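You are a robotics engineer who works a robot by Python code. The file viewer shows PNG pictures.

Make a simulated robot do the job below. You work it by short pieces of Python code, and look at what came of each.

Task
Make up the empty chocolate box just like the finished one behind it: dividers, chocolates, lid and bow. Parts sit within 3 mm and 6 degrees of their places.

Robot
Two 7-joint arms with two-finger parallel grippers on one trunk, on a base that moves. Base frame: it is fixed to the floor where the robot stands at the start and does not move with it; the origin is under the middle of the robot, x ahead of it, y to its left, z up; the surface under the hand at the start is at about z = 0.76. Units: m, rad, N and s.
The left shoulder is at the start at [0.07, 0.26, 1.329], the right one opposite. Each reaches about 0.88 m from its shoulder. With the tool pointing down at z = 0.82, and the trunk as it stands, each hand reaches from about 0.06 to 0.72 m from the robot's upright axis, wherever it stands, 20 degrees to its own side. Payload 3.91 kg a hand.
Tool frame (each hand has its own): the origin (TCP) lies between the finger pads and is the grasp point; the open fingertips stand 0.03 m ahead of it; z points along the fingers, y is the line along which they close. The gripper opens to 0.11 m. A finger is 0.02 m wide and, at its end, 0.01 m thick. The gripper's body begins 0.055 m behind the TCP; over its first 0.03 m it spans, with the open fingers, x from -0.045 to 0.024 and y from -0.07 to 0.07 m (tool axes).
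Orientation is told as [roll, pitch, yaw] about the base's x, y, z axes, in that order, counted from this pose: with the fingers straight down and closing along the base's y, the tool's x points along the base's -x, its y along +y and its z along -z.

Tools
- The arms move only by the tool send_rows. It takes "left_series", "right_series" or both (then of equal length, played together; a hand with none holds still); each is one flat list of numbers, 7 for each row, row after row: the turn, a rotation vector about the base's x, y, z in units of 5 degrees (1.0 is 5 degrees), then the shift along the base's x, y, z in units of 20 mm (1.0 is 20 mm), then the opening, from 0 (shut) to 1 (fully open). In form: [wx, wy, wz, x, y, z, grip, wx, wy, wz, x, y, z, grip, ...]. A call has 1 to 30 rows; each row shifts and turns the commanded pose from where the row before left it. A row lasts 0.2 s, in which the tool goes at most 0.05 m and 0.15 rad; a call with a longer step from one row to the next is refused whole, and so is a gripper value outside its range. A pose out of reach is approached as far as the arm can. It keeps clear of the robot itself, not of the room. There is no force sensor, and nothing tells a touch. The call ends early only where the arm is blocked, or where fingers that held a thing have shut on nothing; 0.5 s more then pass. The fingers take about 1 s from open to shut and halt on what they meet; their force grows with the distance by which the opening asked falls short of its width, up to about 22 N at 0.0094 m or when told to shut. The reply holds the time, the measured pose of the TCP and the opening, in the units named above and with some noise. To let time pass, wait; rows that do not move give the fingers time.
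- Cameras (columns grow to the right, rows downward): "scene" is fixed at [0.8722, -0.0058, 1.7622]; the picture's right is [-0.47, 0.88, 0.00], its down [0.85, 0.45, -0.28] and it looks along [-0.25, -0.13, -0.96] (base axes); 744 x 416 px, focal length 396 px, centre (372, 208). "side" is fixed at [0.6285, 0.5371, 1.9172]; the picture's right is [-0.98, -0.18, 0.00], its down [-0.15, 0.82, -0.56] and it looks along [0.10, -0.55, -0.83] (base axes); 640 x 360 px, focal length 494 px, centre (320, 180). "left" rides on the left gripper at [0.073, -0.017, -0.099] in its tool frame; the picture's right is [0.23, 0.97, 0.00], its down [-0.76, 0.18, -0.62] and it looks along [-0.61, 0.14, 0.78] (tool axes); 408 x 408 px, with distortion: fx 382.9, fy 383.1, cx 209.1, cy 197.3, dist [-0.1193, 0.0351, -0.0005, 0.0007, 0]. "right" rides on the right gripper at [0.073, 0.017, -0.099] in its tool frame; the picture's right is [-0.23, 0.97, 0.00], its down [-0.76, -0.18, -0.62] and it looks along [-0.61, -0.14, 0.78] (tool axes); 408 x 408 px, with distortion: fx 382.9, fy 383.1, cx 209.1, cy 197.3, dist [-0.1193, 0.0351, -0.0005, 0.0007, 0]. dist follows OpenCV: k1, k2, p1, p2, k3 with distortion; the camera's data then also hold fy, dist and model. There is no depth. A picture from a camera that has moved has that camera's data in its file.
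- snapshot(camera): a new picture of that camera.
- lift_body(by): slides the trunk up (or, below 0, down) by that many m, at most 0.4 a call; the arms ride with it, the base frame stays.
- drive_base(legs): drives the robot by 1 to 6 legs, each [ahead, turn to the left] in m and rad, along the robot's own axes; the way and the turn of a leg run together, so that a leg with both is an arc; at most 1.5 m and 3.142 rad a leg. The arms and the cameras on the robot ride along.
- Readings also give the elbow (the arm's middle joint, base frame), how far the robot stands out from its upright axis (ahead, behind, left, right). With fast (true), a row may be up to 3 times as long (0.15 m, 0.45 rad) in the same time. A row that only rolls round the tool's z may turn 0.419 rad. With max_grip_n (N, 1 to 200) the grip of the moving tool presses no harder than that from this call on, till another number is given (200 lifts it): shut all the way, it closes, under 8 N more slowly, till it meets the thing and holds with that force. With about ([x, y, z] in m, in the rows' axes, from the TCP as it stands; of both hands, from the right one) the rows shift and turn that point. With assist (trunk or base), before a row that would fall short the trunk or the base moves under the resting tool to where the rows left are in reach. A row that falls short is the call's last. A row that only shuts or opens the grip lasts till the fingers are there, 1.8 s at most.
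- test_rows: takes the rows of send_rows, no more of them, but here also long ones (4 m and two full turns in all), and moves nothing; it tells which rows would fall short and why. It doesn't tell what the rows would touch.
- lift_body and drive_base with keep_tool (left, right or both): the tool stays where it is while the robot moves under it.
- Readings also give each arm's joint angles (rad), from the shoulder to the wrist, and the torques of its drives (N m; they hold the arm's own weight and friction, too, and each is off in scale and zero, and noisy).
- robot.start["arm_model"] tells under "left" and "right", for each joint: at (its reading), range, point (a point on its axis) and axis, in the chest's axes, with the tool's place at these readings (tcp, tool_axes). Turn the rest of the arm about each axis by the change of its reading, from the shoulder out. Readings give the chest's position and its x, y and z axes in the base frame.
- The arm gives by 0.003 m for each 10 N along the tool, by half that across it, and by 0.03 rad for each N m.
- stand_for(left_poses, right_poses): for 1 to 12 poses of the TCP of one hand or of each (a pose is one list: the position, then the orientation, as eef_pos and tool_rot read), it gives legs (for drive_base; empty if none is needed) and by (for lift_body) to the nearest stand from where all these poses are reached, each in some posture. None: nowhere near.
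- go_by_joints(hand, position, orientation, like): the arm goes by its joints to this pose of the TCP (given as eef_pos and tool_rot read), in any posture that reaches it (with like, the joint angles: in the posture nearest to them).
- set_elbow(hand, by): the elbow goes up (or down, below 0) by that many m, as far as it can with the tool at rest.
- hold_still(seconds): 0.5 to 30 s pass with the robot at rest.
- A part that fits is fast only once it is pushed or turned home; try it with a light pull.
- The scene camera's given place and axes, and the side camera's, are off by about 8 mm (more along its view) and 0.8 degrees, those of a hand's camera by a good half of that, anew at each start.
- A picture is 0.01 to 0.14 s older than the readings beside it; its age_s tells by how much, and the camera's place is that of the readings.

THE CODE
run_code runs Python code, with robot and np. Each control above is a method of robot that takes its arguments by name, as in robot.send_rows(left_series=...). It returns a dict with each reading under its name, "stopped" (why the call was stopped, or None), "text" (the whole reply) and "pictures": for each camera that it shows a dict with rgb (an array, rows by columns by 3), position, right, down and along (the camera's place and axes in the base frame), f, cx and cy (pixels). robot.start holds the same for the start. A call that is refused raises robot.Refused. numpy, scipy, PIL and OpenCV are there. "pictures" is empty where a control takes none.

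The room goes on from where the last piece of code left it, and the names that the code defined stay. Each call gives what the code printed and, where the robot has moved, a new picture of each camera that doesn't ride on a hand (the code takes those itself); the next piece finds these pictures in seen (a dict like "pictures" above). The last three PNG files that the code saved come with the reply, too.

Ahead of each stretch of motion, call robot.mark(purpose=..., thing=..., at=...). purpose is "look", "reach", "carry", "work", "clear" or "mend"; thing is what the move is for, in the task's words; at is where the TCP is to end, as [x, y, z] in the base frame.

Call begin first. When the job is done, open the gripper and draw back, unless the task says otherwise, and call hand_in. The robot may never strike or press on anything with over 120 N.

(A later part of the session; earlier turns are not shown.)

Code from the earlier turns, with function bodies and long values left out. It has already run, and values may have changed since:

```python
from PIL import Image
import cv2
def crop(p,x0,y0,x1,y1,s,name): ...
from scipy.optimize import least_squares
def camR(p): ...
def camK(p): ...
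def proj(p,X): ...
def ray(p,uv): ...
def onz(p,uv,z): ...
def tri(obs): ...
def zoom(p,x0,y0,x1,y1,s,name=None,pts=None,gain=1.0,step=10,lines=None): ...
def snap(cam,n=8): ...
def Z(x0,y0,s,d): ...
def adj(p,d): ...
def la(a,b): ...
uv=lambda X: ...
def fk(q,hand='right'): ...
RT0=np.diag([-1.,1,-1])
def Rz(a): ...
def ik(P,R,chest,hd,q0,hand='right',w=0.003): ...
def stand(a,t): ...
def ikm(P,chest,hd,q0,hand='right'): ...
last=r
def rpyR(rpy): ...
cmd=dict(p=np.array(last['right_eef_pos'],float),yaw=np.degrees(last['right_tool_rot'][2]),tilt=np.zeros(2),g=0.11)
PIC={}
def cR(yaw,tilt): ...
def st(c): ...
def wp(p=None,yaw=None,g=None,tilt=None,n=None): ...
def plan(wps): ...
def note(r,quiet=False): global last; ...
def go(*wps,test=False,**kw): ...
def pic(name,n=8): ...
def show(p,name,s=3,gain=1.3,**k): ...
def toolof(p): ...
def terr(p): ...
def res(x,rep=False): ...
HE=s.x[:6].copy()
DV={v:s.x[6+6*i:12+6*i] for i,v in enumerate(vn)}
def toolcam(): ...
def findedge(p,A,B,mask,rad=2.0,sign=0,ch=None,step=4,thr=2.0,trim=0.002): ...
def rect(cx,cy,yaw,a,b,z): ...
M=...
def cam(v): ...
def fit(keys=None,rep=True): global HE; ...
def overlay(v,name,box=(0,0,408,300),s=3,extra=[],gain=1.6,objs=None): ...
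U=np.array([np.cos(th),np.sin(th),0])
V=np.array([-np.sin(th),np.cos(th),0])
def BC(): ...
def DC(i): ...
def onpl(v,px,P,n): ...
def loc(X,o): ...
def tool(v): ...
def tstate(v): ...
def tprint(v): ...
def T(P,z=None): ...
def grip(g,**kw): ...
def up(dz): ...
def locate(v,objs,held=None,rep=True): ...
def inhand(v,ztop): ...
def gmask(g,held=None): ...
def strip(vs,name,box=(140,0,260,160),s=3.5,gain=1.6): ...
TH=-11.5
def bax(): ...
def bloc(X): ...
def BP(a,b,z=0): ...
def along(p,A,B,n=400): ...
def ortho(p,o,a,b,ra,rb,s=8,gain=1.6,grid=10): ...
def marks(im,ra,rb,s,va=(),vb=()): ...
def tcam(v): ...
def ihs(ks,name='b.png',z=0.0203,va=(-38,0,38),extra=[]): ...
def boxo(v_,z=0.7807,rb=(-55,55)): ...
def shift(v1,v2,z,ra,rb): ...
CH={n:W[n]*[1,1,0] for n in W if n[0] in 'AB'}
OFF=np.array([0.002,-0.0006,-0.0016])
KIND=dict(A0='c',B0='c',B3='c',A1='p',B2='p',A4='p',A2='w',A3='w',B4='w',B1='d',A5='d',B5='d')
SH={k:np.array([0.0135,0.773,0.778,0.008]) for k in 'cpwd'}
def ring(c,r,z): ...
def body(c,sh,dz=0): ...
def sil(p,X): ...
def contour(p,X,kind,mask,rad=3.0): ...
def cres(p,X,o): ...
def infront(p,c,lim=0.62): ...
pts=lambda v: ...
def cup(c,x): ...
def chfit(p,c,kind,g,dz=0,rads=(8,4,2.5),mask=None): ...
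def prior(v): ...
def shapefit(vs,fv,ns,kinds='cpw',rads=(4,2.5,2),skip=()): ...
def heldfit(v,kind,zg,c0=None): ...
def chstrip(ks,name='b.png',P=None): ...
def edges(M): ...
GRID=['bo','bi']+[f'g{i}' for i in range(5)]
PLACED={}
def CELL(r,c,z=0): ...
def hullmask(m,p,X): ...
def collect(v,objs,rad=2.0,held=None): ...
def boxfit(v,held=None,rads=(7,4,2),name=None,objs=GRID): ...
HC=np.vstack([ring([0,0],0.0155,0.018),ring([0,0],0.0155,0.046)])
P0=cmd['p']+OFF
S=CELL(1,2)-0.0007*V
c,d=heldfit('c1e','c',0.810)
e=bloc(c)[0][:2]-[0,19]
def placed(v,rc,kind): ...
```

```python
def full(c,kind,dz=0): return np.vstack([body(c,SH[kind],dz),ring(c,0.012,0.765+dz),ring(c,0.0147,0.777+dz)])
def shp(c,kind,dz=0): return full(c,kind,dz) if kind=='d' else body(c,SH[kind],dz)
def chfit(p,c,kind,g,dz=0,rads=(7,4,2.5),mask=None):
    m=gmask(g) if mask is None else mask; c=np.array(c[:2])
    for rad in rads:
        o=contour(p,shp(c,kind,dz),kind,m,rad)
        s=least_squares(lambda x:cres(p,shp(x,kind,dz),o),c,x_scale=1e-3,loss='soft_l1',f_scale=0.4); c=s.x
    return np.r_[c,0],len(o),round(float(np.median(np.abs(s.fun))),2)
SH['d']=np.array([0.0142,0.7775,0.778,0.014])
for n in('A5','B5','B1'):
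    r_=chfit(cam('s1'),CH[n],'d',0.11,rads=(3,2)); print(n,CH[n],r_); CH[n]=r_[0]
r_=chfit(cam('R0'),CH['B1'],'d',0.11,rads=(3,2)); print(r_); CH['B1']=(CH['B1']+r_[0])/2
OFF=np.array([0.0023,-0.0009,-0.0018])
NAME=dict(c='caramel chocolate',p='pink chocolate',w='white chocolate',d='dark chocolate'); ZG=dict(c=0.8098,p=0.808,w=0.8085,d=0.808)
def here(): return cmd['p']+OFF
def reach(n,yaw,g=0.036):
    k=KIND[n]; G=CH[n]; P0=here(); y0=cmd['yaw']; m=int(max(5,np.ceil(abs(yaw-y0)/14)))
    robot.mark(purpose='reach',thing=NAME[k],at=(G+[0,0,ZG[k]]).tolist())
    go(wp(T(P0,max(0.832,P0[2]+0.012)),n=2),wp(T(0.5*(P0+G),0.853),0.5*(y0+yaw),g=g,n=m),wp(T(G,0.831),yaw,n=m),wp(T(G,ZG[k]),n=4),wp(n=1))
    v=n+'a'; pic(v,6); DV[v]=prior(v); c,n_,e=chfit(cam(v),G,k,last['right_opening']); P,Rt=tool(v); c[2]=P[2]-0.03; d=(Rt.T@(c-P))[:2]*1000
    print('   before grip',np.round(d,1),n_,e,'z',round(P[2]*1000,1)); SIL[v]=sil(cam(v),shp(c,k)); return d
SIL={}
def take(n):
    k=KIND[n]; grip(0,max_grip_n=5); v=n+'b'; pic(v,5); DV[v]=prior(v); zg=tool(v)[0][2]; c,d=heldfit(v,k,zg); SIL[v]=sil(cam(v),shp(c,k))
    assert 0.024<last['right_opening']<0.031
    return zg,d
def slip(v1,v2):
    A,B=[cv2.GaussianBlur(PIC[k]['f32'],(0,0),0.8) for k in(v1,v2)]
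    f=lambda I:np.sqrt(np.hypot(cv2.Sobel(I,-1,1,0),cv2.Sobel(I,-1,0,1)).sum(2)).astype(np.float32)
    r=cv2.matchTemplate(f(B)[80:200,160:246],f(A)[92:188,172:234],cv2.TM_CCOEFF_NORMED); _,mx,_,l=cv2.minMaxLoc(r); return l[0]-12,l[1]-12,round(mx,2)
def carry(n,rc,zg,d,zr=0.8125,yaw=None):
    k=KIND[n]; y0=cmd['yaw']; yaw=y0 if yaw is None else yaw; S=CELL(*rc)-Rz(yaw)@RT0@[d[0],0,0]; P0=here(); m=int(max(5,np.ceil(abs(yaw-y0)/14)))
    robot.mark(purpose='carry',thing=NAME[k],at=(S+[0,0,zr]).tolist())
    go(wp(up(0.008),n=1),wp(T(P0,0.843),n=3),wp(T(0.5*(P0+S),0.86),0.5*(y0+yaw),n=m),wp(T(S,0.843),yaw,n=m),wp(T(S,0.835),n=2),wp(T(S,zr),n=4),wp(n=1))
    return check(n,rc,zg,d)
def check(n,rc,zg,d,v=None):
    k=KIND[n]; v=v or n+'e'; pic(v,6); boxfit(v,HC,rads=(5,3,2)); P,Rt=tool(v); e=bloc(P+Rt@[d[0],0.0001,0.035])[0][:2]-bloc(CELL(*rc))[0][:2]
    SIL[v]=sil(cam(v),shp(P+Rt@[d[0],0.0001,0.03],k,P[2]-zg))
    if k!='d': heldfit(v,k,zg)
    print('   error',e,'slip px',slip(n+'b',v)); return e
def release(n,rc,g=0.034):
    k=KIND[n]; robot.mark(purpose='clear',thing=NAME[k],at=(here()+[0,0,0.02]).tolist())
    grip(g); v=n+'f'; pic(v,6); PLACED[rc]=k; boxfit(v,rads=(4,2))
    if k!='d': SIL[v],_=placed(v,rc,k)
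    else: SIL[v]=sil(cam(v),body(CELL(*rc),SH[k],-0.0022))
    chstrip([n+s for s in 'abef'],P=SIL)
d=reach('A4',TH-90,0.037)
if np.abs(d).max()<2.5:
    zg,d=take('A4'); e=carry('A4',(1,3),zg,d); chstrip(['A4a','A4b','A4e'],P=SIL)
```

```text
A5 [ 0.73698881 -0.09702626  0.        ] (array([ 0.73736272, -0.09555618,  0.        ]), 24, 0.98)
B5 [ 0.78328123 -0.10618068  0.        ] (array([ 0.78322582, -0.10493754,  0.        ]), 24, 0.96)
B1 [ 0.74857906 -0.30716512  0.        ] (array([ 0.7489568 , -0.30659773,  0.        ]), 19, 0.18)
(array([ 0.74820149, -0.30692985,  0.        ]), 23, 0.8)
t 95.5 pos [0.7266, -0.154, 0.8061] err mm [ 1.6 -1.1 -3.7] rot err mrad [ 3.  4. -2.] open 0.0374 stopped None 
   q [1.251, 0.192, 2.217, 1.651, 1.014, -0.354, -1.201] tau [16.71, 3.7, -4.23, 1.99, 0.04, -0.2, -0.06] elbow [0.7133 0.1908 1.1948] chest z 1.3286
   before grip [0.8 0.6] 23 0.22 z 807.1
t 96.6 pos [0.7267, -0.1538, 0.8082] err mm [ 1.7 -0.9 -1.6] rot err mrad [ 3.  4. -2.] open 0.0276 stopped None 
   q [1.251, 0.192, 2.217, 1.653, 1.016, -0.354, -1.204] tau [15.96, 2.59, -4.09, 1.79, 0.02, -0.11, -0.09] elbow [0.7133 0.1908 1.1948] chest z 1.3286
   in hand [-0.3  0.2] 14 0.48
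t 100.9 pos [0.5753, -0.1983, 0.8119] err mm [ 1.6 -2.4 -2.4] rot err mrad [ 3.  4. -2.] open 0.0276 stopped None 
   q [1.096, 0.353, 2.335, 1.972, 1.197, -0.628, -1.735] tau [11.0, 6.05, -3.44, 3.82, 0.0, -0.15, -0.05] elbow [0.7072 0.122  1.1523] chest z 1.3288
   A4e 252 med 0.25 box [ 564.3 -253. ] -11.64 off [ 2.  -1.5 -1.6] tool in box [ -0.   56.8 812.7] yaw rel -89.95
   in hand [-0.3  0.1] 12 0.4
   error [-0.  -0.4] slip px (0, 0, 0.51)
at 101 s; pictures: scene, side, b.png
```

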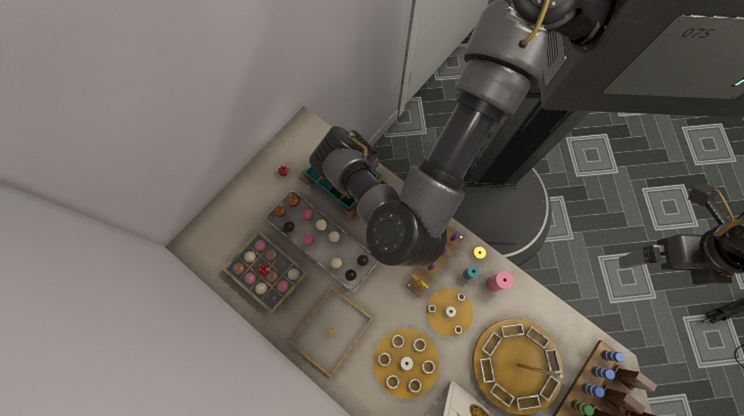

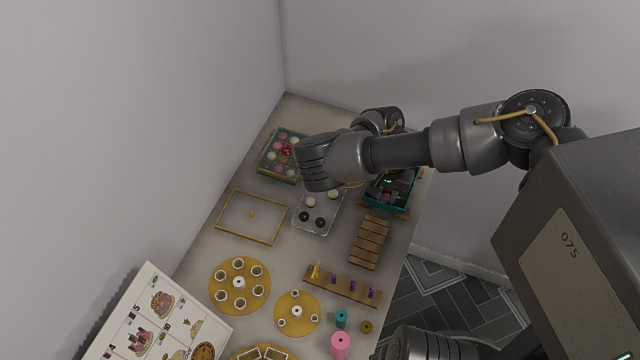

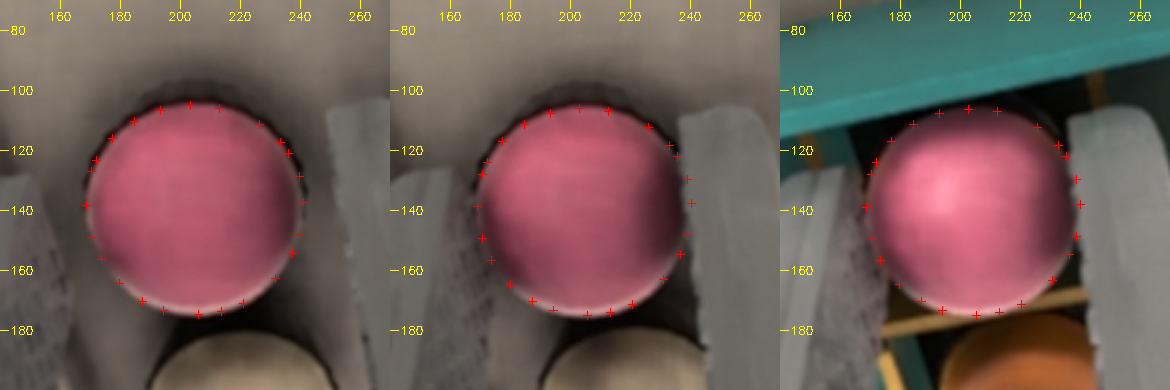

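```python
release('A4',(1,3)); chstrip(['A4'+s for s in 'abef'],'a.png',P=SIL)
d=reach('B1',TH-90,0.037)
if np.abs(d).max()<2.8:
    zg,d=take('B1'); e=carry('B1',(1,1),zg,d); chstrip(['B1a','B1b','B1e'],P=SIL)
```

```text
t 101.5 pos [0.5754, -0.1985, 0.8117] err mm [ 1.7 -2.6 -2.6] rot err mrad [ 3.  4. -2.] open 0.034 stopped None 
   q [1.096, 0.353, 2.335, 1.97, 1.197, -0.628, -1.733] tau [10.88, 4.93, -3.84, 4.31, 0.05, -0.1, -0.05] elbow [0.7072 0.122  1.1523] chest z 1.3288
   A4f 304 med 0.28 box [ 564.2 -252.7] -11.69 off [ 2.  -1.6 -2.2] tool in box [  0.1  56.4 812.1] yaw rel -89.91
   placed (1, 3) p [-0.3 -1.3] 24 0.51
t 105.2 pos [0.7482, -0.3073, 0.8084] err mm [ 1.9 -1.4 -1.4] rot err mrad [ 2.  4. -2.] open 0.0368 stopped None 
   q [1.141, 0.578, 2.211, 1.213, 1.084, -0.197, -1.213] tau [13.34, 7.23, -4.27, 0.66, 0.01, -0.26, -0.11] elbow [0.7292 0.0446 1.1863] chest z 1.3292
   before grip [1.8 0.7] 19 0.44 z 808.3
t 106.2 pos [0.748, -0.3078, 0.8081] err mm [ 1.7 -1.9 -1.7] rot err mrad [ 3.  4. -2.] open 0.0279 stopped None 
   q [1.14, 0.579, 2.211, 1.21, 1.084, -0.197, -1.213] tau [12.63, 8.11, -4.55, 0.66, 0.09, -0.11, -0.05] elbow [0.7312 0.0403 1.1867] chest z 1.3292
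   in hand [ 1.7 -0.7] 13 1.07
t 110.5 pos [0.56, -0.2749, 0.8115] err mm [ 2.3 -2.8 -2.8] rot err mrad [ 2.  2. -0.] open 0.028 stopped None 
   q [1.04, 0.569, 2.365, 1.831, 1.211, -0.546, -1.834] tau [8.75, 7.82, -4.49, 3.66, -0.02, -0.22, -0.03] elbow [0.7139 0.0401 1.1535] chest z 1.3288
   B1e 344 med 0.3 box [ 564.3 -252.4] -11.8 off [ 2.1 -0.9 -2.1] tool in box [ -0.  -21.1 812.2] yaw rel -89.71
   error [-0.1 -0.3] slip px (0, 0, 0.48)
at 111 s; pictures: scene, side, a.png, b.png
```

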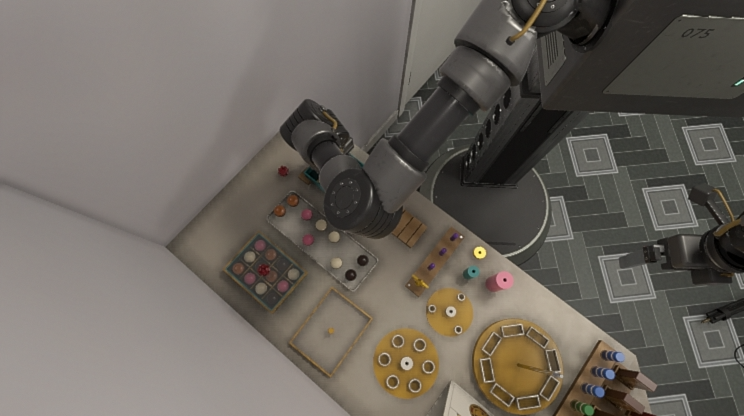

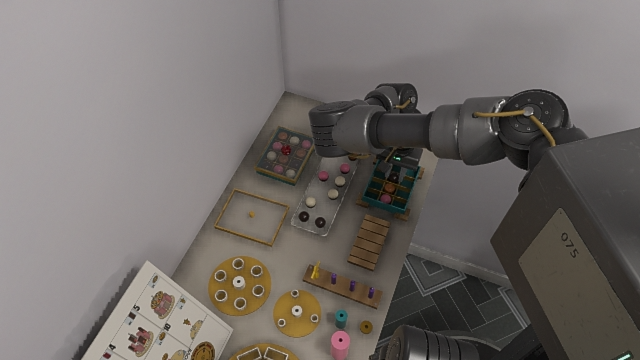

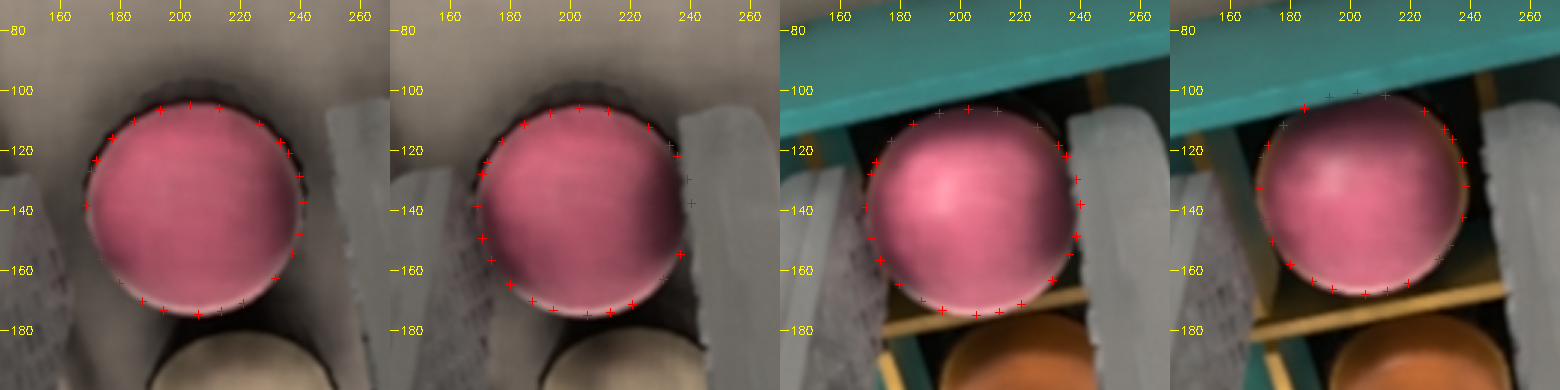

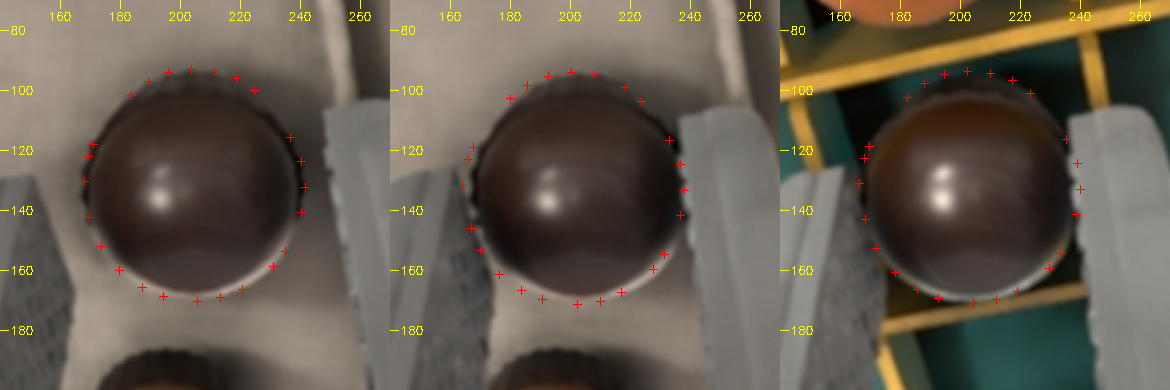

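```python
OFF=np.array([0.0021,-0.0013,-0.0019])
def cycle(n,rc,yaw,zr=0.8125,g=0.037,name='b.png',yaw2=None,gr=0.034):
    d=reach(n,yaw,g); chstrip([n+'a'],name,P=SIL); assert np.abs(d).max()<2.9
    global zg_,d_
    zg_,d_=take(n); e=carry(n,rc,zg_,d_,zr,yaw2); chstrip([n+s for s in 'abe'],name,P=SIL)
    assert np.hypot(*e)<1.3 and max(map(abs,slip(n+'b',n+'e')[:2]))<=2
    release(n,rc,gr); chstrip([n+s for s in 'abef'],name,P=SIL)
release('B1',(1,1)); chstrip(['B1'+s for s in 'abef'],'a.png',P=SIL)
cycle('A2',(1,0),TH-90)
```

```text
t 111.1 pos [0.5604, -0.2751, 0.8122] err mm [ 2.7 -3.  -2.1] rot err mrad [ 2.  2. -0.] open 0.0342 stopped None 
   q [1.037, 0.571, 2.367, 1.829, 1.213, -0.546, -1.836] tau [8.45, 8.45, -3.93, 3.22, 0.06, -0.09, -0.09] elbow [0.7148 0.0373 1.1529] chest z 1.3288
   B1f 385 med 0.33 box [ 564.8 -252.1] -11.79 off [ 1.9 -1.2 -2.6] tool in box [ -0.7 -21.8 811.7] yaw rel -89.71
t 114.6 pos [0.7071, -0.2349, 0.8085] err mm [ 2.1 -1.8 -1.9] rot err mrad [ 2.  4. -2.] open 0.0368 stopped None 
   q [1.201, 0.393, 2.229, 1.567, 1.059, -0.335, -1.342] tau [13.87, 5.46, -4.52, 1.35, -0.03, -0.22, -0.06] elbow [0.7283 0.1147 1.1884] chest z 1.3293
   before grip [ 1.2 -0.3] 24 0.12 z 808.5
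t 115.9 pos [0.7059, -0.235, 0.8079] err mm [ 0.9 -1.9 -2.5] rot err mrad [ 2.  4. -2.] open 0.0276 stopped None 
   q [1.201, 0.393, 2.229, 1.569, 1.061, -0.337, -1.344] tau [13.88, 5.43, -4.16, 1.35, -0.1, -0.09, -0.03] elbow [0.7299 0.1178 1.1884] chest z 1.3293
   in hand [0.2 0.2] 14 0.11
t 120.3 pos [0.5524, -0.3085, 0.8119] err mm [ 1.4 -1.7 -2.5] rot err mrad [ 2.  4. -2.] open 0.0275 stopped None 
   q [1.021, 0.67, 2.395, 1.749, 1.19, -0.492, -1.857] tau [7.36, 9.35, -4.28, 2.9, -0.08, -0.2, -0.01] elbow [0.7125 0.0004 1.1637] chest z 1.3285
   A2e 295 med 0.29 box [ 564.4 -253.4] -11.85 off [ 1.8 -1.3 -2.2] tool in box [ -0.1 -55.9 812.2] yaw rel -89.75
   in hand [0.1 0.2] 14 0.25
   error [-0.2  1.4] slip px (0, 0, 0.68)
Traceback (most recent call last):
  File "code57", line 10, in <module>
    cycle('A2',(1,0),TH-90)
    ~~~~~^^^^^^^^^^^^^^^^^^
  File "code57", line 7, in cycle
    assert np.hypot(*e)<1.3 and max(map(abs,slip(n+'b',n+'e')[:2]))<=2
           ^^^^^^^^^^^^^^^^^^^^^^^^^^^^^^^^^^^^^^^^^^^^^^^^^^^^^^^^^^^
AssertionError
at 120 s; pictures: scene, side, a.png, b.png
```

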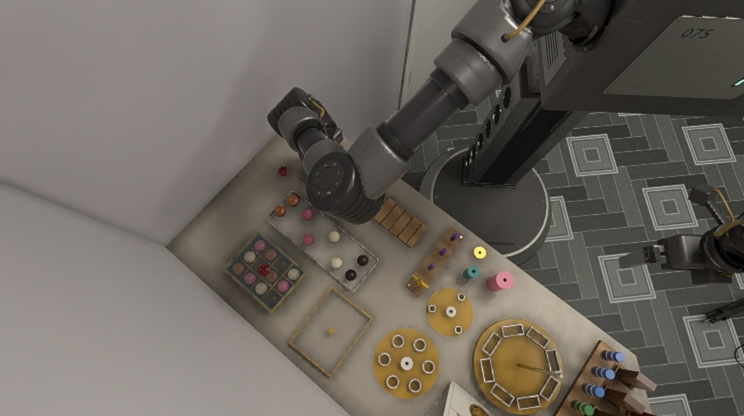

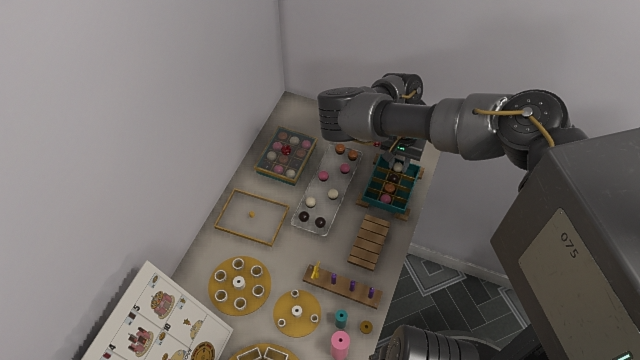

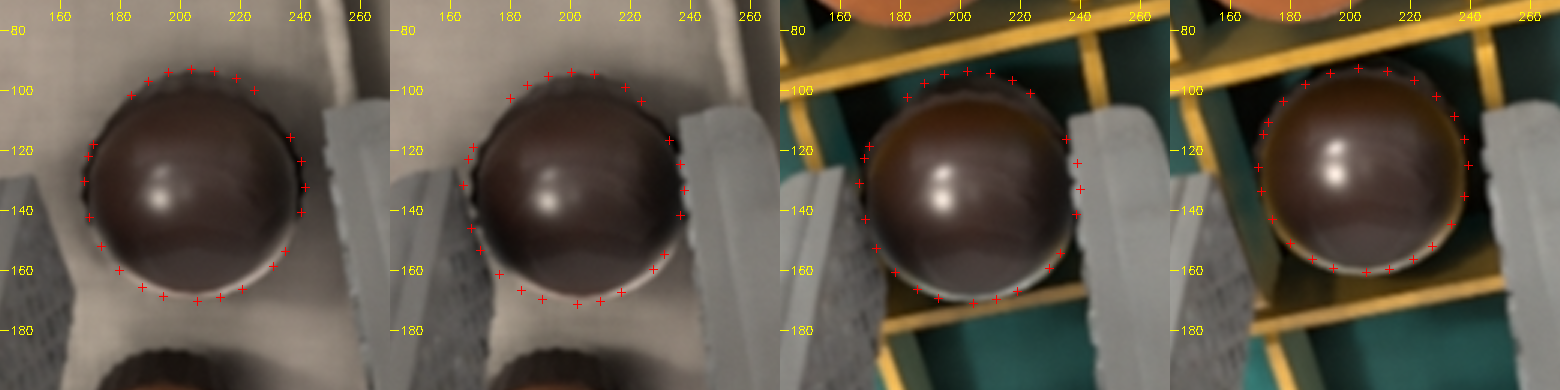

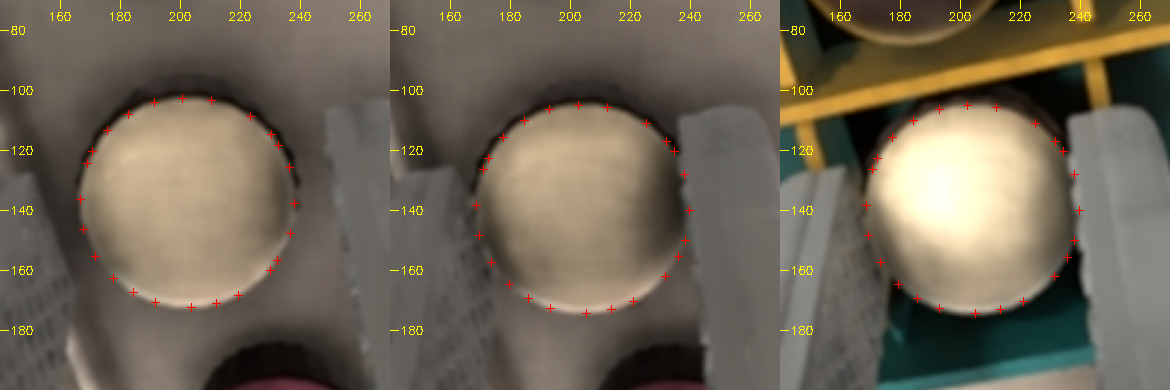

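```python
BH=[[0.5642,-0.2528,-11.55],[0.5646,-0.2529,-11.55],[0.5643,-0.2529,-11.66],[0.5645,-0.2523,-11.8],[0.5644,-0.2534,-11.85]]
def boxavg():
    b=np.mean(BH[-6:],0); M.update(bx=b[0],by=b[1],byaw=np.radians(b[2]))
def nudge(e,k=0.85): go(wp(up(0)-k*0.001*(e[0]*U+e[1]*V),n=1),wp(n=1))
def cycle(n,rc,yaw,zr=0.8125,g=0.037,name='b.png',yaw2=None,gr=0.034,tol=1.25):
    global zg_,d_
    d=reach(n,yaw,g); chstrip([n+'a'],name,P=SIL); assert np.abs(d).max()<2.9
    zg_,d_=take(n); boxavg(); e=carry(n,rc,zg_,d_,zr,yaw2); BH.append([M['bx'],M['by'],np.degrees(M['byaw'])]); chstrip([n+s for s in 'abe'],name,P=SIL)
    assert np.hypot(*e)<2.8 and max(map(abs,slip(n+'b',n+'e')[:2]))<=2
    if np.hypot(*e)>tol: nudge(e); e=check(n,rc,zg_,d_); assert np.hypot(*e)<1.5
    release(n,rc,gr); chstrip([n+s for s in 'abef'],name,P=SIL)
nudge([-0.2,1.4]); e=check('A2',(1,0),zg_,d_); assert np.hypot(*e)<1.3
release('A2',(1,0)); chstrip(['A2'+s for s in 'abef'],'a.png',P=SIL)
cycle('A0',(0,1),TH-180)
```

```text
t 120.9 pos [0.5527, -0.3097, 0.8118] err mm [ 1.8 -1.7 -2.6] rot err mrad [ 2.  4. -0.] open 0.0275 stopped None 
   q [1.018, 0.672, 2.396, 1.744, 1.19, -0.49, -1.857] tau [7.29, 10.02, -4.42, 3.01, 0.11, -0.05, -0.1] elbow [ 0.7127 -0.0005  1.1611] chest z 1.3285
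   A2e 292 med 0.31 box [ 564.2 -253.2] -11.84 off [ 1.7 -1.5 -2.7] tool in box [  0.1 -57.4 811.7] yaw rel -89.74
   in hand [0.1 0.2] 14 0.25
   error [ 0.1 -0.2] slip px (0, 0, 0.71)
t 121.6 pos [0.5523, -0.3092, 0.8132] err mm [ 1.4 -1.2 -1.2] rot err mrad [ 3.  4. -0.] open 0.0337 stopped None 
   q [1.019, 0.672, 2.395, 1.747, 1.192, -0.49, -1.859] tau [6.72, 8.78, -4.41, 3.22, -0.03, -0.2, -0.11] elbow [ 0.7127 -0.0005  1.1611] chest z 1.3285
   A2f 322 med 0.31 box [ 564.1 -252.9] -11.79 off [ 1.5 -0.6 -2.2] tool in box [ -0.1 -56.9 812.2] yaw rel -89.76
   placed (1, 0) w [ 0.2 -0.8] 23 0.25
t 126.2 pos [0.6849, -0.3311, 0.8095] err mm [ 2.  -1.6 -2.2] rot err mrad [ 3.  5. -1.] open 0.0371 stopped None 
   q [1.131, 0.648, 2.283, 1.372, 1.082, -0.253, 0.133] tau [11.25, 8.61, -4.49, 1.7, -0.06, -0.18, -0.14] elbow [0.7262 0.018  1.188 ] chest z 1.3286
   before grip [-0.6  0.2] 23 0.19 z 809.6
t 127.6 pos [0.6846, -0.3313, 0.8092] err mm [ 1.7 -1.8 -2.5] rot err mrad [-3.  2.  1.] open 0.0277 stopped None 
   q [1.133, 0.642, 2.281, 1.381, 1.075, -0.26, 0.129] tau [11.11, 8.71, -3.89, 0.89, 0.02, -0.18, -0.05] elbow [0.728  0.0195 1.1875] chest z 1.3286
   in hand [0.2 0.1] 12 0.15
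t 131.9 pos [0.5243, -0.2634, 0.8126] err mm [ 3.3 -1.  -1.8] rot err mrad [2. 5. 1.] open 0.0277 stopped None 
   q [1.021, 0.625, 2.463, 1.916, 1.201, -0.59, -0.417] tau [7.41, 7.92, -3.73, 3.58, -0.07, -0.25, -0.01] elbow [0.7149 0.0183 1.1527] chest z 1.3289
   A0e 356 med 0.37 box [ 564.6 -253.2] -11.57 off [ 2.2 -0.7 -1.9] tool in box [-38.5 -18.1 812.5] yaw rel -179.84
   in hand [0.1 0. ] 13 0.51
   error [-0.4  0.9] slip px (0, 0, 0.5)
t 132.5 pos [0.5244, -0.2635, 0.8123] err mm [ 3.4 -1.1 -2.1] rot err mrad [2. 5. 1.] open 0.0339 stopped None 
   q [1.019, 0.625, 2.463, 1.915, 1.199, -0.588, -0.415] tau [7.47, 7.75, -4.18, 4.09, 0.08, -0.14, -0.05] elbow [0.7149 0.0183 1.1527] chest z 1.3289
   A0f 373 med 0.34 box [ 564.6 -253.2] -11.56 off [ 2.4 -0.8 -2.6] tool in box [-38.3 -18.1 811.8] yaw rel -179.85
   placed (0, 1) c [-0.8  1.1] 24 0.71
at 133 s; pictures: scene, side, a.png, b.png
```

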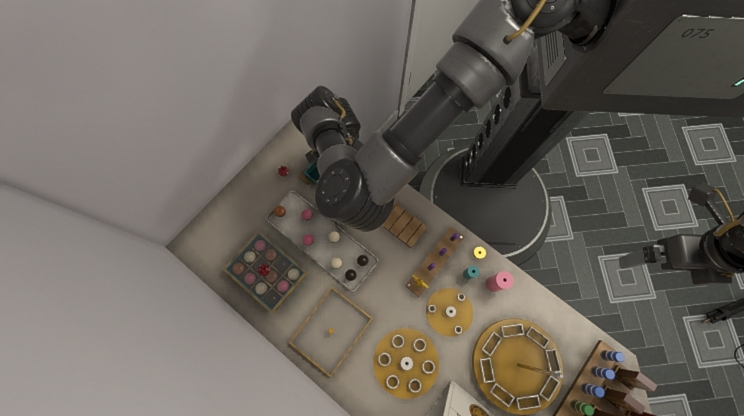

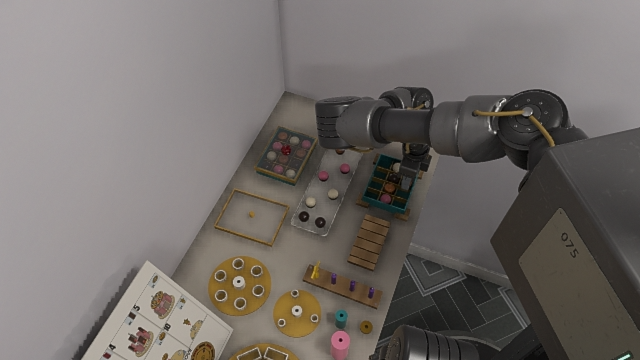

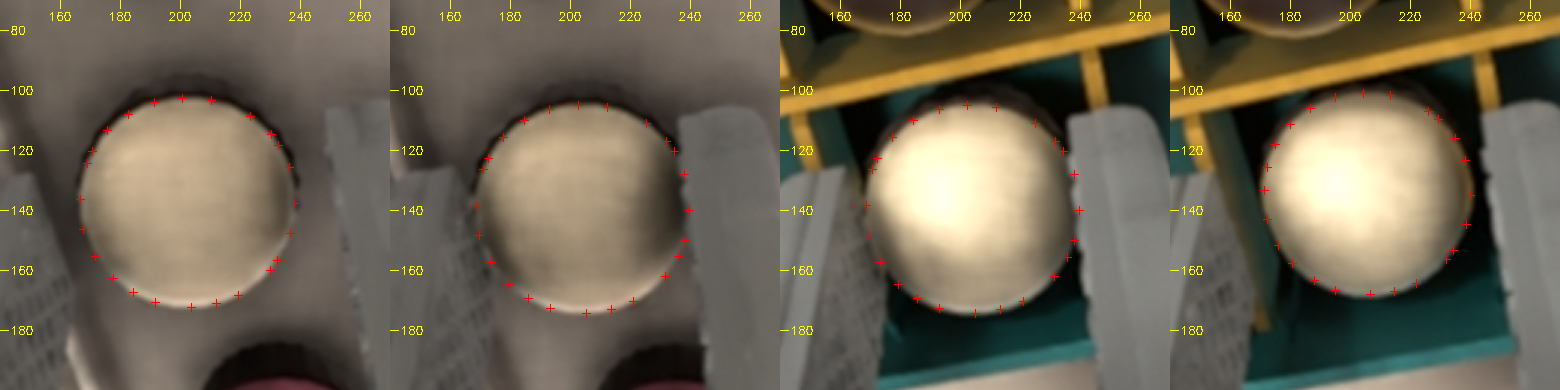

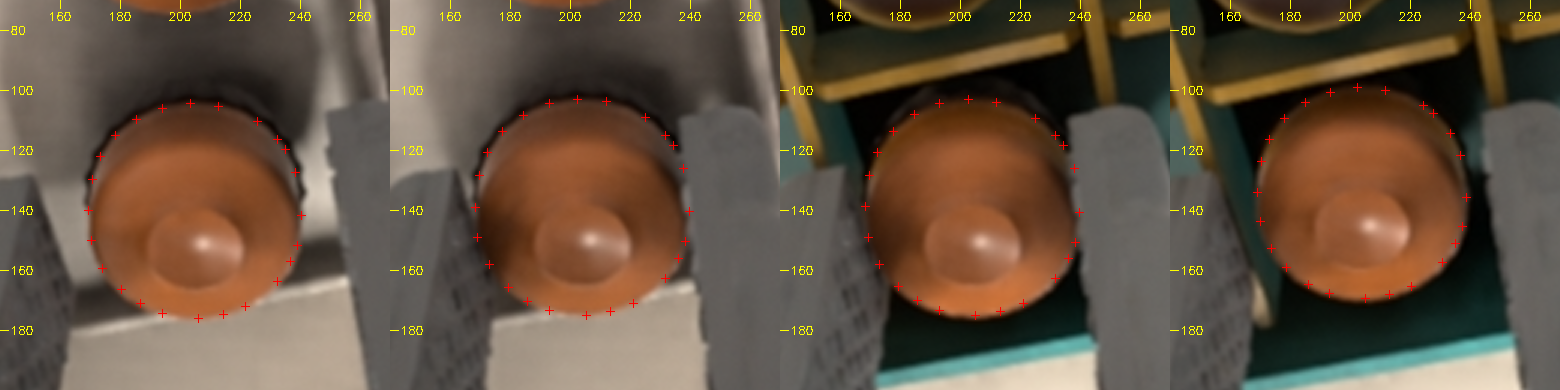

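```python
OFF=np.array([0.0021,-0.001,-0.002])
cycle('A1',(2,1),TH-180,name='a.png')
ZG['c']=0.8108
cycle('B0',(2,0),TH-180,zr=0.8222,tol=1.0)
```

```text
t 136.1 pos [0.7011, -0.2813, 0.806] err mm [ 3.  -1.2 -4. ] rot err mrad [2. 5. 1.] open 0.0368 stopped None 
   q [1.192, 0.532, 2.279, 1.475, 1.038, -0.272, 0.162] tau [13.03, 6.59, -4.11, 1.59, -0.01, -0.21, -0.18] elbow [0.7327 0.0653 1.1925] chest z 1.3289
   before grip [0.4 0.1] 24 0.36 z 806.7
t 137.2 pos [0.7005, -0.281, 0.8072] err mm [ 2.4 -0.9 -2.8] rot err mrad [2. 6. 1.] open 0.028 stopped None 
   q [1.192, 0.532, 2.278, 1.477, 1.04, -0.272, 0.161] tau [13.07, 6.74, -3.98, 1.37, 0.05, -0.11, -0.11] elbow [0.7327 0.0653 1.1925] chest z 1.3289
   in hand [0.9 0.3] 13 0.31
t 141.5 pos [0.5975, -0.2798, 0.813] err mm [ 2.6 -1.8 -1.5] rot err mrad [2. 6. 1.] open 0.028 stopped None 
   q [1.107, 0.565, 2.337, 1.751, 1.141, -0.464, -0.152] tau [9.82, 6.91, -4.34, 2.44, -0.09, -0.27, -0.08] elbow [0.7213 0.0458 1.1705] chest z 1.3289
   A1e 337 med 0.22 box [ 564.  -253.7] -11.58 off [ 2.2 -1.3 -2.3] tool in box [ 37.5 -18.4 812.2] yaw rel -179.87
   in hand [0.9 0.2] 9 0.18
   error [0.2 0.5] slip px (-6, -3, 0.37)
Traceback (most recent call last):
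  File "code59", line 3, in <module>
    cycle('A1',(2,1),TH-180,name='a.png')
    ~~~~~^^^^^^^^^^^^^^^^^^^^^^^^^^^^^^^^
  File "code58", line 10, in cycle
    assert np.hypot(*e)<2.8 and max(map(abs,slip(n+'b',n+'e')[:2]))<=2
           ^^^^^^^^^^^^^^^^^^^^^^^^^^^^^^^^^^^^^^^^^^^^^^^^^^^^^^^^^^^
AssertionError
at 142 s; pictures: scene, side, a.png
```

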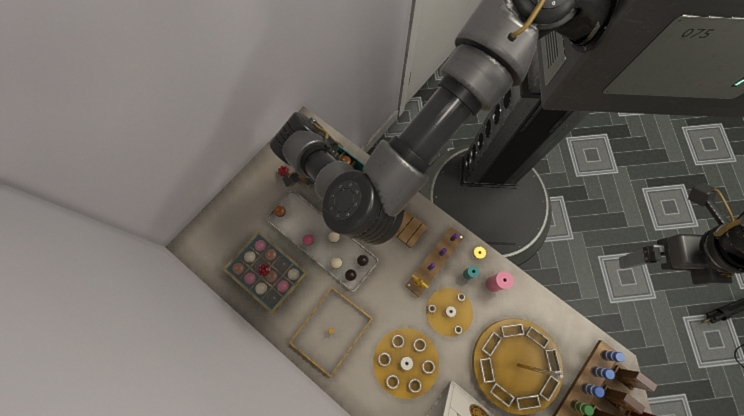

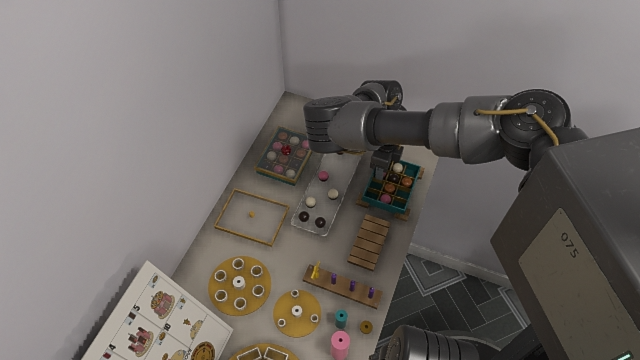

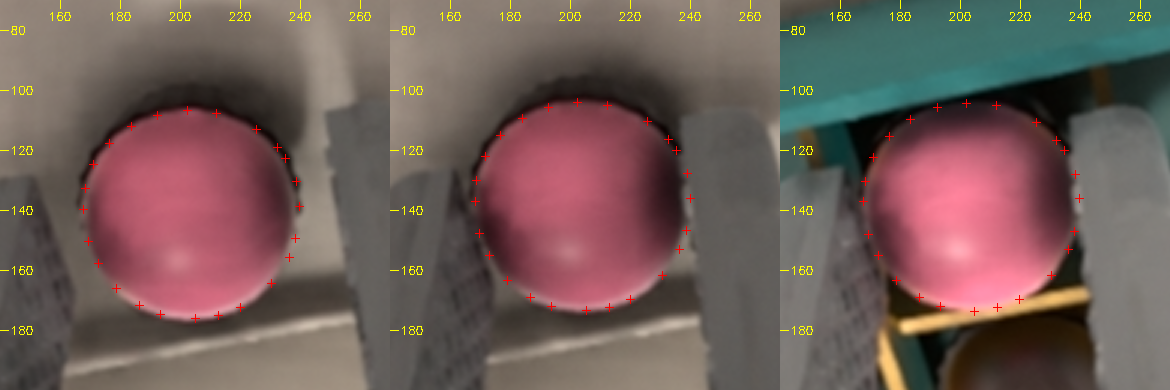

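```python
release('A1',(2,1)); chstrip(['A1'+s for s in 'abef'],'a.png',P=SIL)
def cycle(n,rc,yaw,zr=0.8125,g=0.037,name='b.png',yaw2=None,gr=0.034,tol=1.25):
    global zg_,d_
    d=reach(n,yaw,g); chstrip([n+'a'],name,P=SIL); assert np.abs(d).max()<2.9
    zg_,d_=take(n); boxavg(); e=carry(n,rc,zg_,d_,zr,yaw2); BH.append([M['bx'],M['by'],np.degrees(M['byaw'])]); chstrip([n+s for s in 'abe'],name,P=SIL)
    still=max(map(abs,slip(n+'b',n+'e')[:2]))<=2 or (KIND[n]!='d' and np.abs(heldfit(n+'e',KIND[n],zg_)[1]-d_)[:2].max()<0.0007)
    assert np.hypot(*e)<2.8 and still
    if np.hypot(*e)>tol: nudge(e); e=check(n,rc,zg_,d_); assert np.hypot(*e)<1.5
    release(n,rc,gr); chstrip([n+s for s in 'abef'],name,P=SIL)
ZG['c']=0.8112; OFF=np.array([0.0022,-0.0011,-0.0023])
cycle('B0',(2,0),TH-180,zr=0.822,tol=1.0)
```

```text
t 142.3 pos [0.5969, -0.2777, 0.8113] err mm [ 2.   0.3 -3.2] rot err mrad [-6.  2.  0.] open 0.0341 stopped None 
   q [1.108, 0.559, 2.339, 1.759, 1.134, -0.476, -0.15] tau [10.82, 7.05, -4.29, 3.17, 0.06, -0.08, -0.08] elbow [0.724  0.049  1.1726] chest z 1.3289
   A1f 359 med 0.22 box [ 563.8 -253.7] -11.6 off [ 1.8 -0.2 -3. ] tool in box [ 37.1 -17.5 811.5] yaw rel -179.86
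   placed (2, 1) p [-0.3  1.2] 21 0.4
t 146.5 pos [0.7249, -0.3482, 0.8124] err mm [ 3.  -2.1 -1.1] rot err mrad [ 3.  4. -2.] open 0.0372 stopped None 
   q [1.107, 0.675, 2.238, 1.176, 1.107, -0.192, 0.286] tau [11.85, 8.6, -4.99, 0.95, 0.05, -0.24, -0.13] elbow [0.7261 0.0058 1.1863] chest z 1.3291
   before grip [ 0.6 -0.2] 24 0.19 z 811.7
t 147.7 pos [0.7246, -0.3482, 0.8128] err mm [ 2.7 -2.1 -0.7] rot err mrad [-4.  1. -3.] open 0.0271 stopped None 
   q [1.108, 0.67, 2.236, 1.185, 1.101, -0.199, 0.286] tau [10.64, 8.56, -3.9, 0.94, -0.06, -0.11, -0.09] elbow [0.7285 0.0059 1.1869] chest z 1.3291
   in hand [1.3 0.2] 13 0.09
t 152.0 pos [0.5875, -0.3162, 0.8229] err mm [ 0.9 -1.  -1.4] rot err mrad [-4.  2. -3.] open 0.027 stopped None 
   q [1.059, 0.635, 2.304, 1.691, 1.206, -0.45, -0.18] tau [8.11, 8.38, -4.18, 2.8, -0.09, -0.27, -0.06] elbow [0.7185 0.0164 1.1694] chest z 1.3307
   B0e 327 med 0.32 box [ 564.4 -253.6] -11.77 off [ 1.2 -0.7 -1.8] tool in box [ 35.6 -56.2 822.5] yaw rel -179.85
   in hand [1.2 0.1] 14 0.32
   error [-1.1  0.5] slip px (1, 0, 0.44)
t 152.7 pos [0.589, -0.316, 0.8228] err mm [ 1.6 -0.2 -1.5] rot err mrad [-4.  2. -3.] open 0.027 stopped None 
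   q [1.059, 0.637, 2.3, 1.688, 1.208, -0.447, -0.178] tau [8.65, 9.63, -4.09, 2.13, -0.09, -0.18, -0.04] elbow [0.7185 0.0164 1.1694] chest z 1.3307
   B0e 319 med 0.31 box [ 565.  -253.8] -11.8 off [ 1.7 -0.7 -1.7] tool in box [ 36.5 -56.5 822.6] yaw rel -179.81
   in hand [1.2 0.2] 14 0.47
   error [-0.3  0.3] slip px (1, 1, 0.45)
t 153.3 pos [0.5893, -0.3162, 0.8224] err mm [ 1.9 -0.4 -1.9] rot err mrad [-4.  2. -3.] open 0.0339 stopped None 
   q [1.059, 0.637, 2.302, 1.686, 1.206, -0.447, -0.176] tau [8.48, 8.35, -4.32, 2.67, 0.04, -0.17, -0.11] elbow [0.7185 0.0164 1.1694] chest z 1.3307
   B0f 349 med 0.3 box [ 564.7 -253.7] -11.77 off [ 1.9 -0.9 -2. ] tool in box [ 36.9 -56.7 822.3] yaw rel -179.84
   placed (2, 0) c [-1.1  0.7] 21 0.32
at 153 s; pictures: scene, side, a.png, b.png
```

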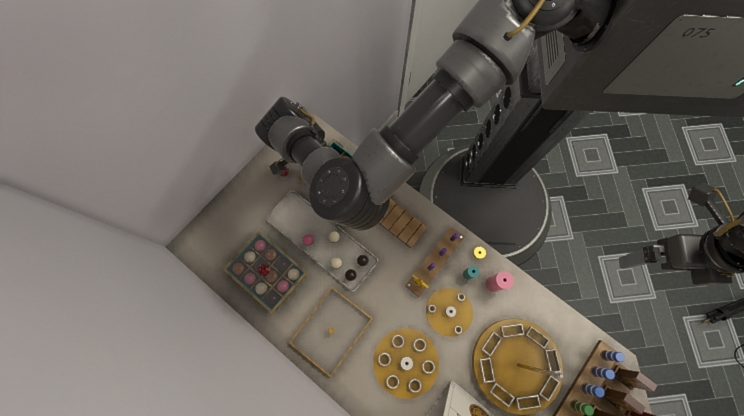

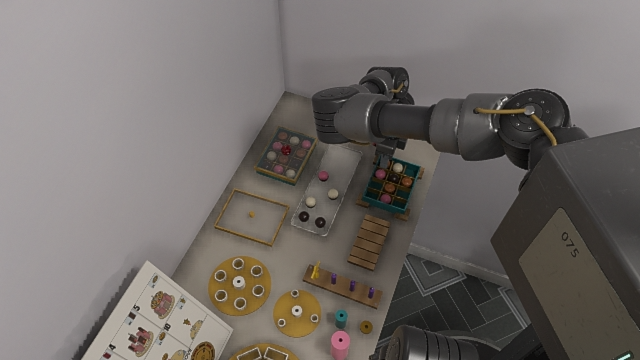

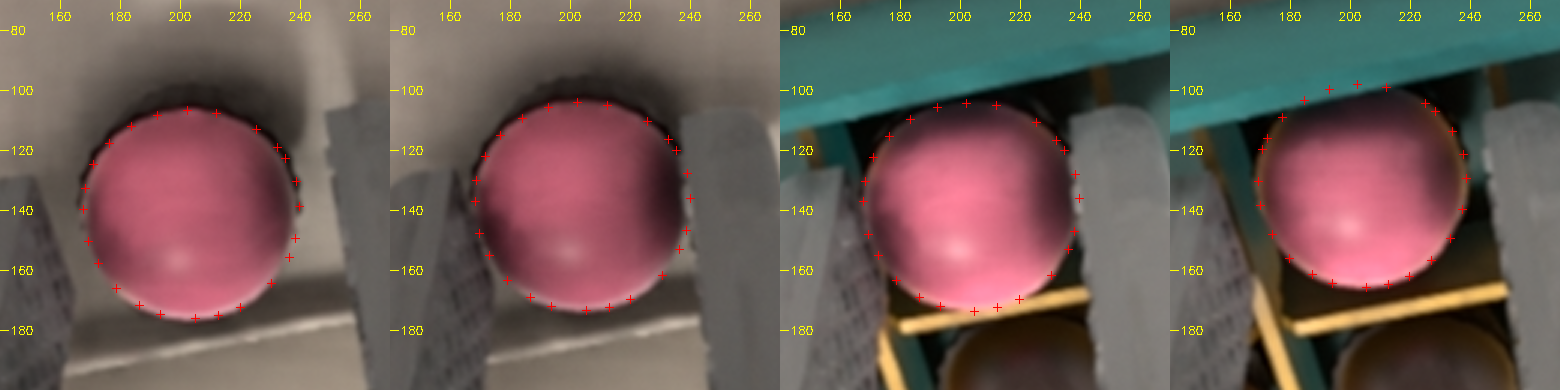

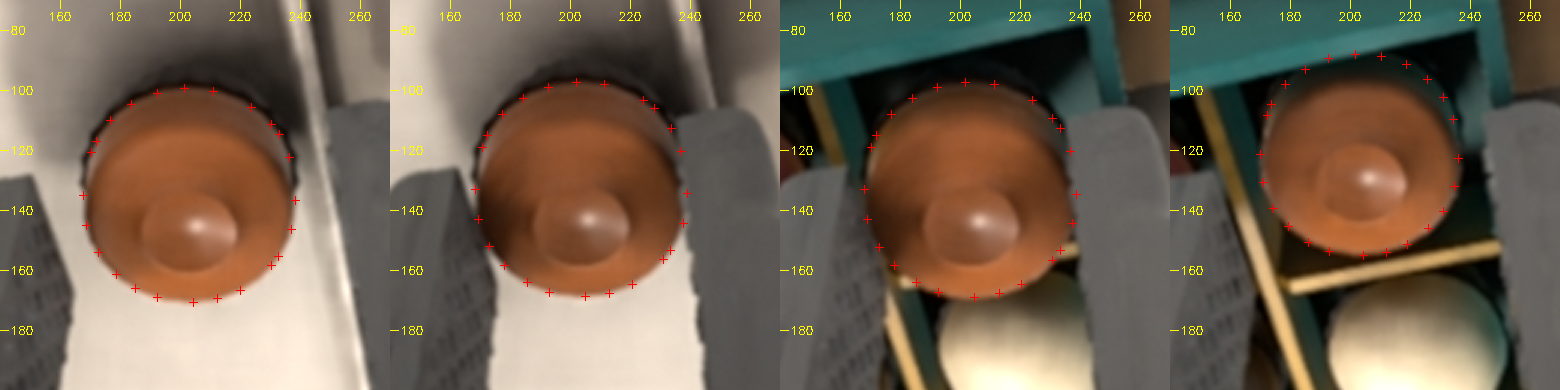

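```python
ZG.update(p=0.8087,w=0.8095,d=0.8085); OFF=np.array([0.002,-0.0009,-0.002])
cycle('B2',(0,0),TH-180,zr=0.822,name='a.png',tol=1.2)
cycle('A3',(2,2),TH-180,zr=0.822,tol=1.2)
```

```text
t 157.2 pos [0.7544, -0.2444, 0.8096] err mm [ 1.1 -1.4 -1.1] rot err mrad [-4.  2. -3.] open 0.0371 stopped None 
   q [1.22, 0.426, 2.217, 1.391, 1.03, -0.227, 0.354] tau [15.16, 4.56, -4.37, 1.11, -0.08, -0.18, -0.08] elbow [0.7323 0.1062 1.197 ] chest z 1.3307
   before grip [1.8 1.3] 22 0.26 z 809.0
t 158.1 pos [0.7544, -0.2426, 0.8089] err mm [ 1.1  0.4 -1.8] rot err mrad [-2.  1. -3.] open 0.0281 stopped None 
   q [1.218, 0.428, 2.217, 1.386, 1.028, -0.225, 0.358] tau [14.57, 5.76, -4.46, 0.63, 0.01, -0.11, 0.01] elbow [0.7326 0.1025 1.198 ] chest z 1.3307
   in hand [1.4 0.5] 14 0.25
t 162.5 pos [0.5143, -0.3007, 0.8214] err mm [ 2.  -0.6 -2.6] rot err mrad [-4.  2. -3.] open 0.0281 stopped None 
   q [0.997, 0.724, 2.461, 1.857, 1.22, -0.536, -0.463] tau [6.32, 8.66, -4.19, 2.98, -0.06, -0.17, -0.04] elbow [ 0.7091 -0.0189  1.1603] chest z 1.3306
   B2e 279 med 0.28 box [ 564.7 -254.6] -12.0 off [ 1.4 -1.1 -1.7] tool in box [-40.2 -56.3 822.3] yaw rel -179.62
   in hand [1.2 0.2] 15 0.27
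   error [-0.9  0.5] slip px (0, 0, 0.53)
t 163.1 pos [0.5146, -0.3008, 0.8211] err mm [ 2.3 -0.7 -2.9] rot err mrad [-4.  2. -3.] open 0.0342 stopped None 
   q [0.995, 0.724, 2.461, 1.857, 1.218, -0.536, -0.461] tau [5.95, 9.16, -4.03, 3.68, 0.08, -0.2, -0.04] elbow [ 0.7091 -0.0189  1.1603] chest z 1.3306
   B2f 306 med 0.27 box [ 564.6 -254.7] -11.87 off [ 1.6 -1.3 -2. ] tool in box [-40.  -56.2 822. ] yaw rel -179.75
   placed (0, 0) p [-1.4  0.7] 24 0.52
t 166.7 pos [0.718, -0.1895, 0.81] err mm [ 1.3 -1.3 -1.5] rot err mrad [-4.  2. -3.] open 0.0372 stopped None 
   q [1.253, 0.29, 2.246, 1.635, 1.005, -0.335, 0.284] tau [15.31, 3.68, -3.97, 1.43, -0.15, -0.23, -0.01] elbow [0.7246 0.1548 1.2016] chest z 1.3305
   before grip [ 1.3 -0.2] 22 0.24 z 810.0
t 167.8 pos [0.7181, -0.189, 0.8101] err mm [ 1.4 -0.8 -1.4] rot err mrad [-0.  3. -1.] open 0.0278 stopped None 
   q [1.253, 0.291, 2.244, 1.632, 1.005, -0.333, 0.284] tau [16.42, 3.77, -4.3, 1.79, 0.05, -0.13, -0.09] elbow [0.7246 0.1548 1.2016] chest z 1.3305
   in hand [0.6 0.2] 14 0.13
t 172.2 pos [0.6041, -0.2416, 0.8226] err mm [ 1.1 -0.  -1.4] rot err mrad [-0.  3. -1.] open 0.0278 stopped None 
   q [1.141, 0.456, 2.292, 1.855, 1.169, -0.51, -0.133] tau [11.08, 5.6, -4.01, 3.2, 0.01, -0.21, 0.01] elbow [0.726  0.0891 1.1729] chest z 1.3305
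   A3e 357 med 0.25 box [ 564.5 -253. ] -11.65 off [ 1.7 -0.1 -0.9] tool in box [ 37.1  19.2 823.1] yaw rel -179.95
   in hand [0.5 0.2] 14 0.13
   error [-0.5  0.1] slip px (0, 0, 0.78)
t 172.8 pos [0.6039, -0.2423, 0.8246] err mm [ 0.9 -0.7  0.6] rot err mrad [-0.  3. -1.] open 0.0336 stopped None 
   q [1.141, 0.457, 2.29, 1.859, 1.171, -0.508, -0.136] tau [11.39, 5.82, -4.41, 2.6, -0.02, -0.04, -0.04] elbow [0.726  0.0891 1.1729] chest z 1.3305
   A3f 397 med 0.23 box [ 564.5 -253.2] -11.66 off [ 1.2 -0.7 -0.5] tool in box [ 36.6  18.6 823.5] yaw rel -179.92
   placed (2, 2) w [-1.2  0.1] 23 0.53
at 173 s; pictures: scene, side, a.png, b.png
```

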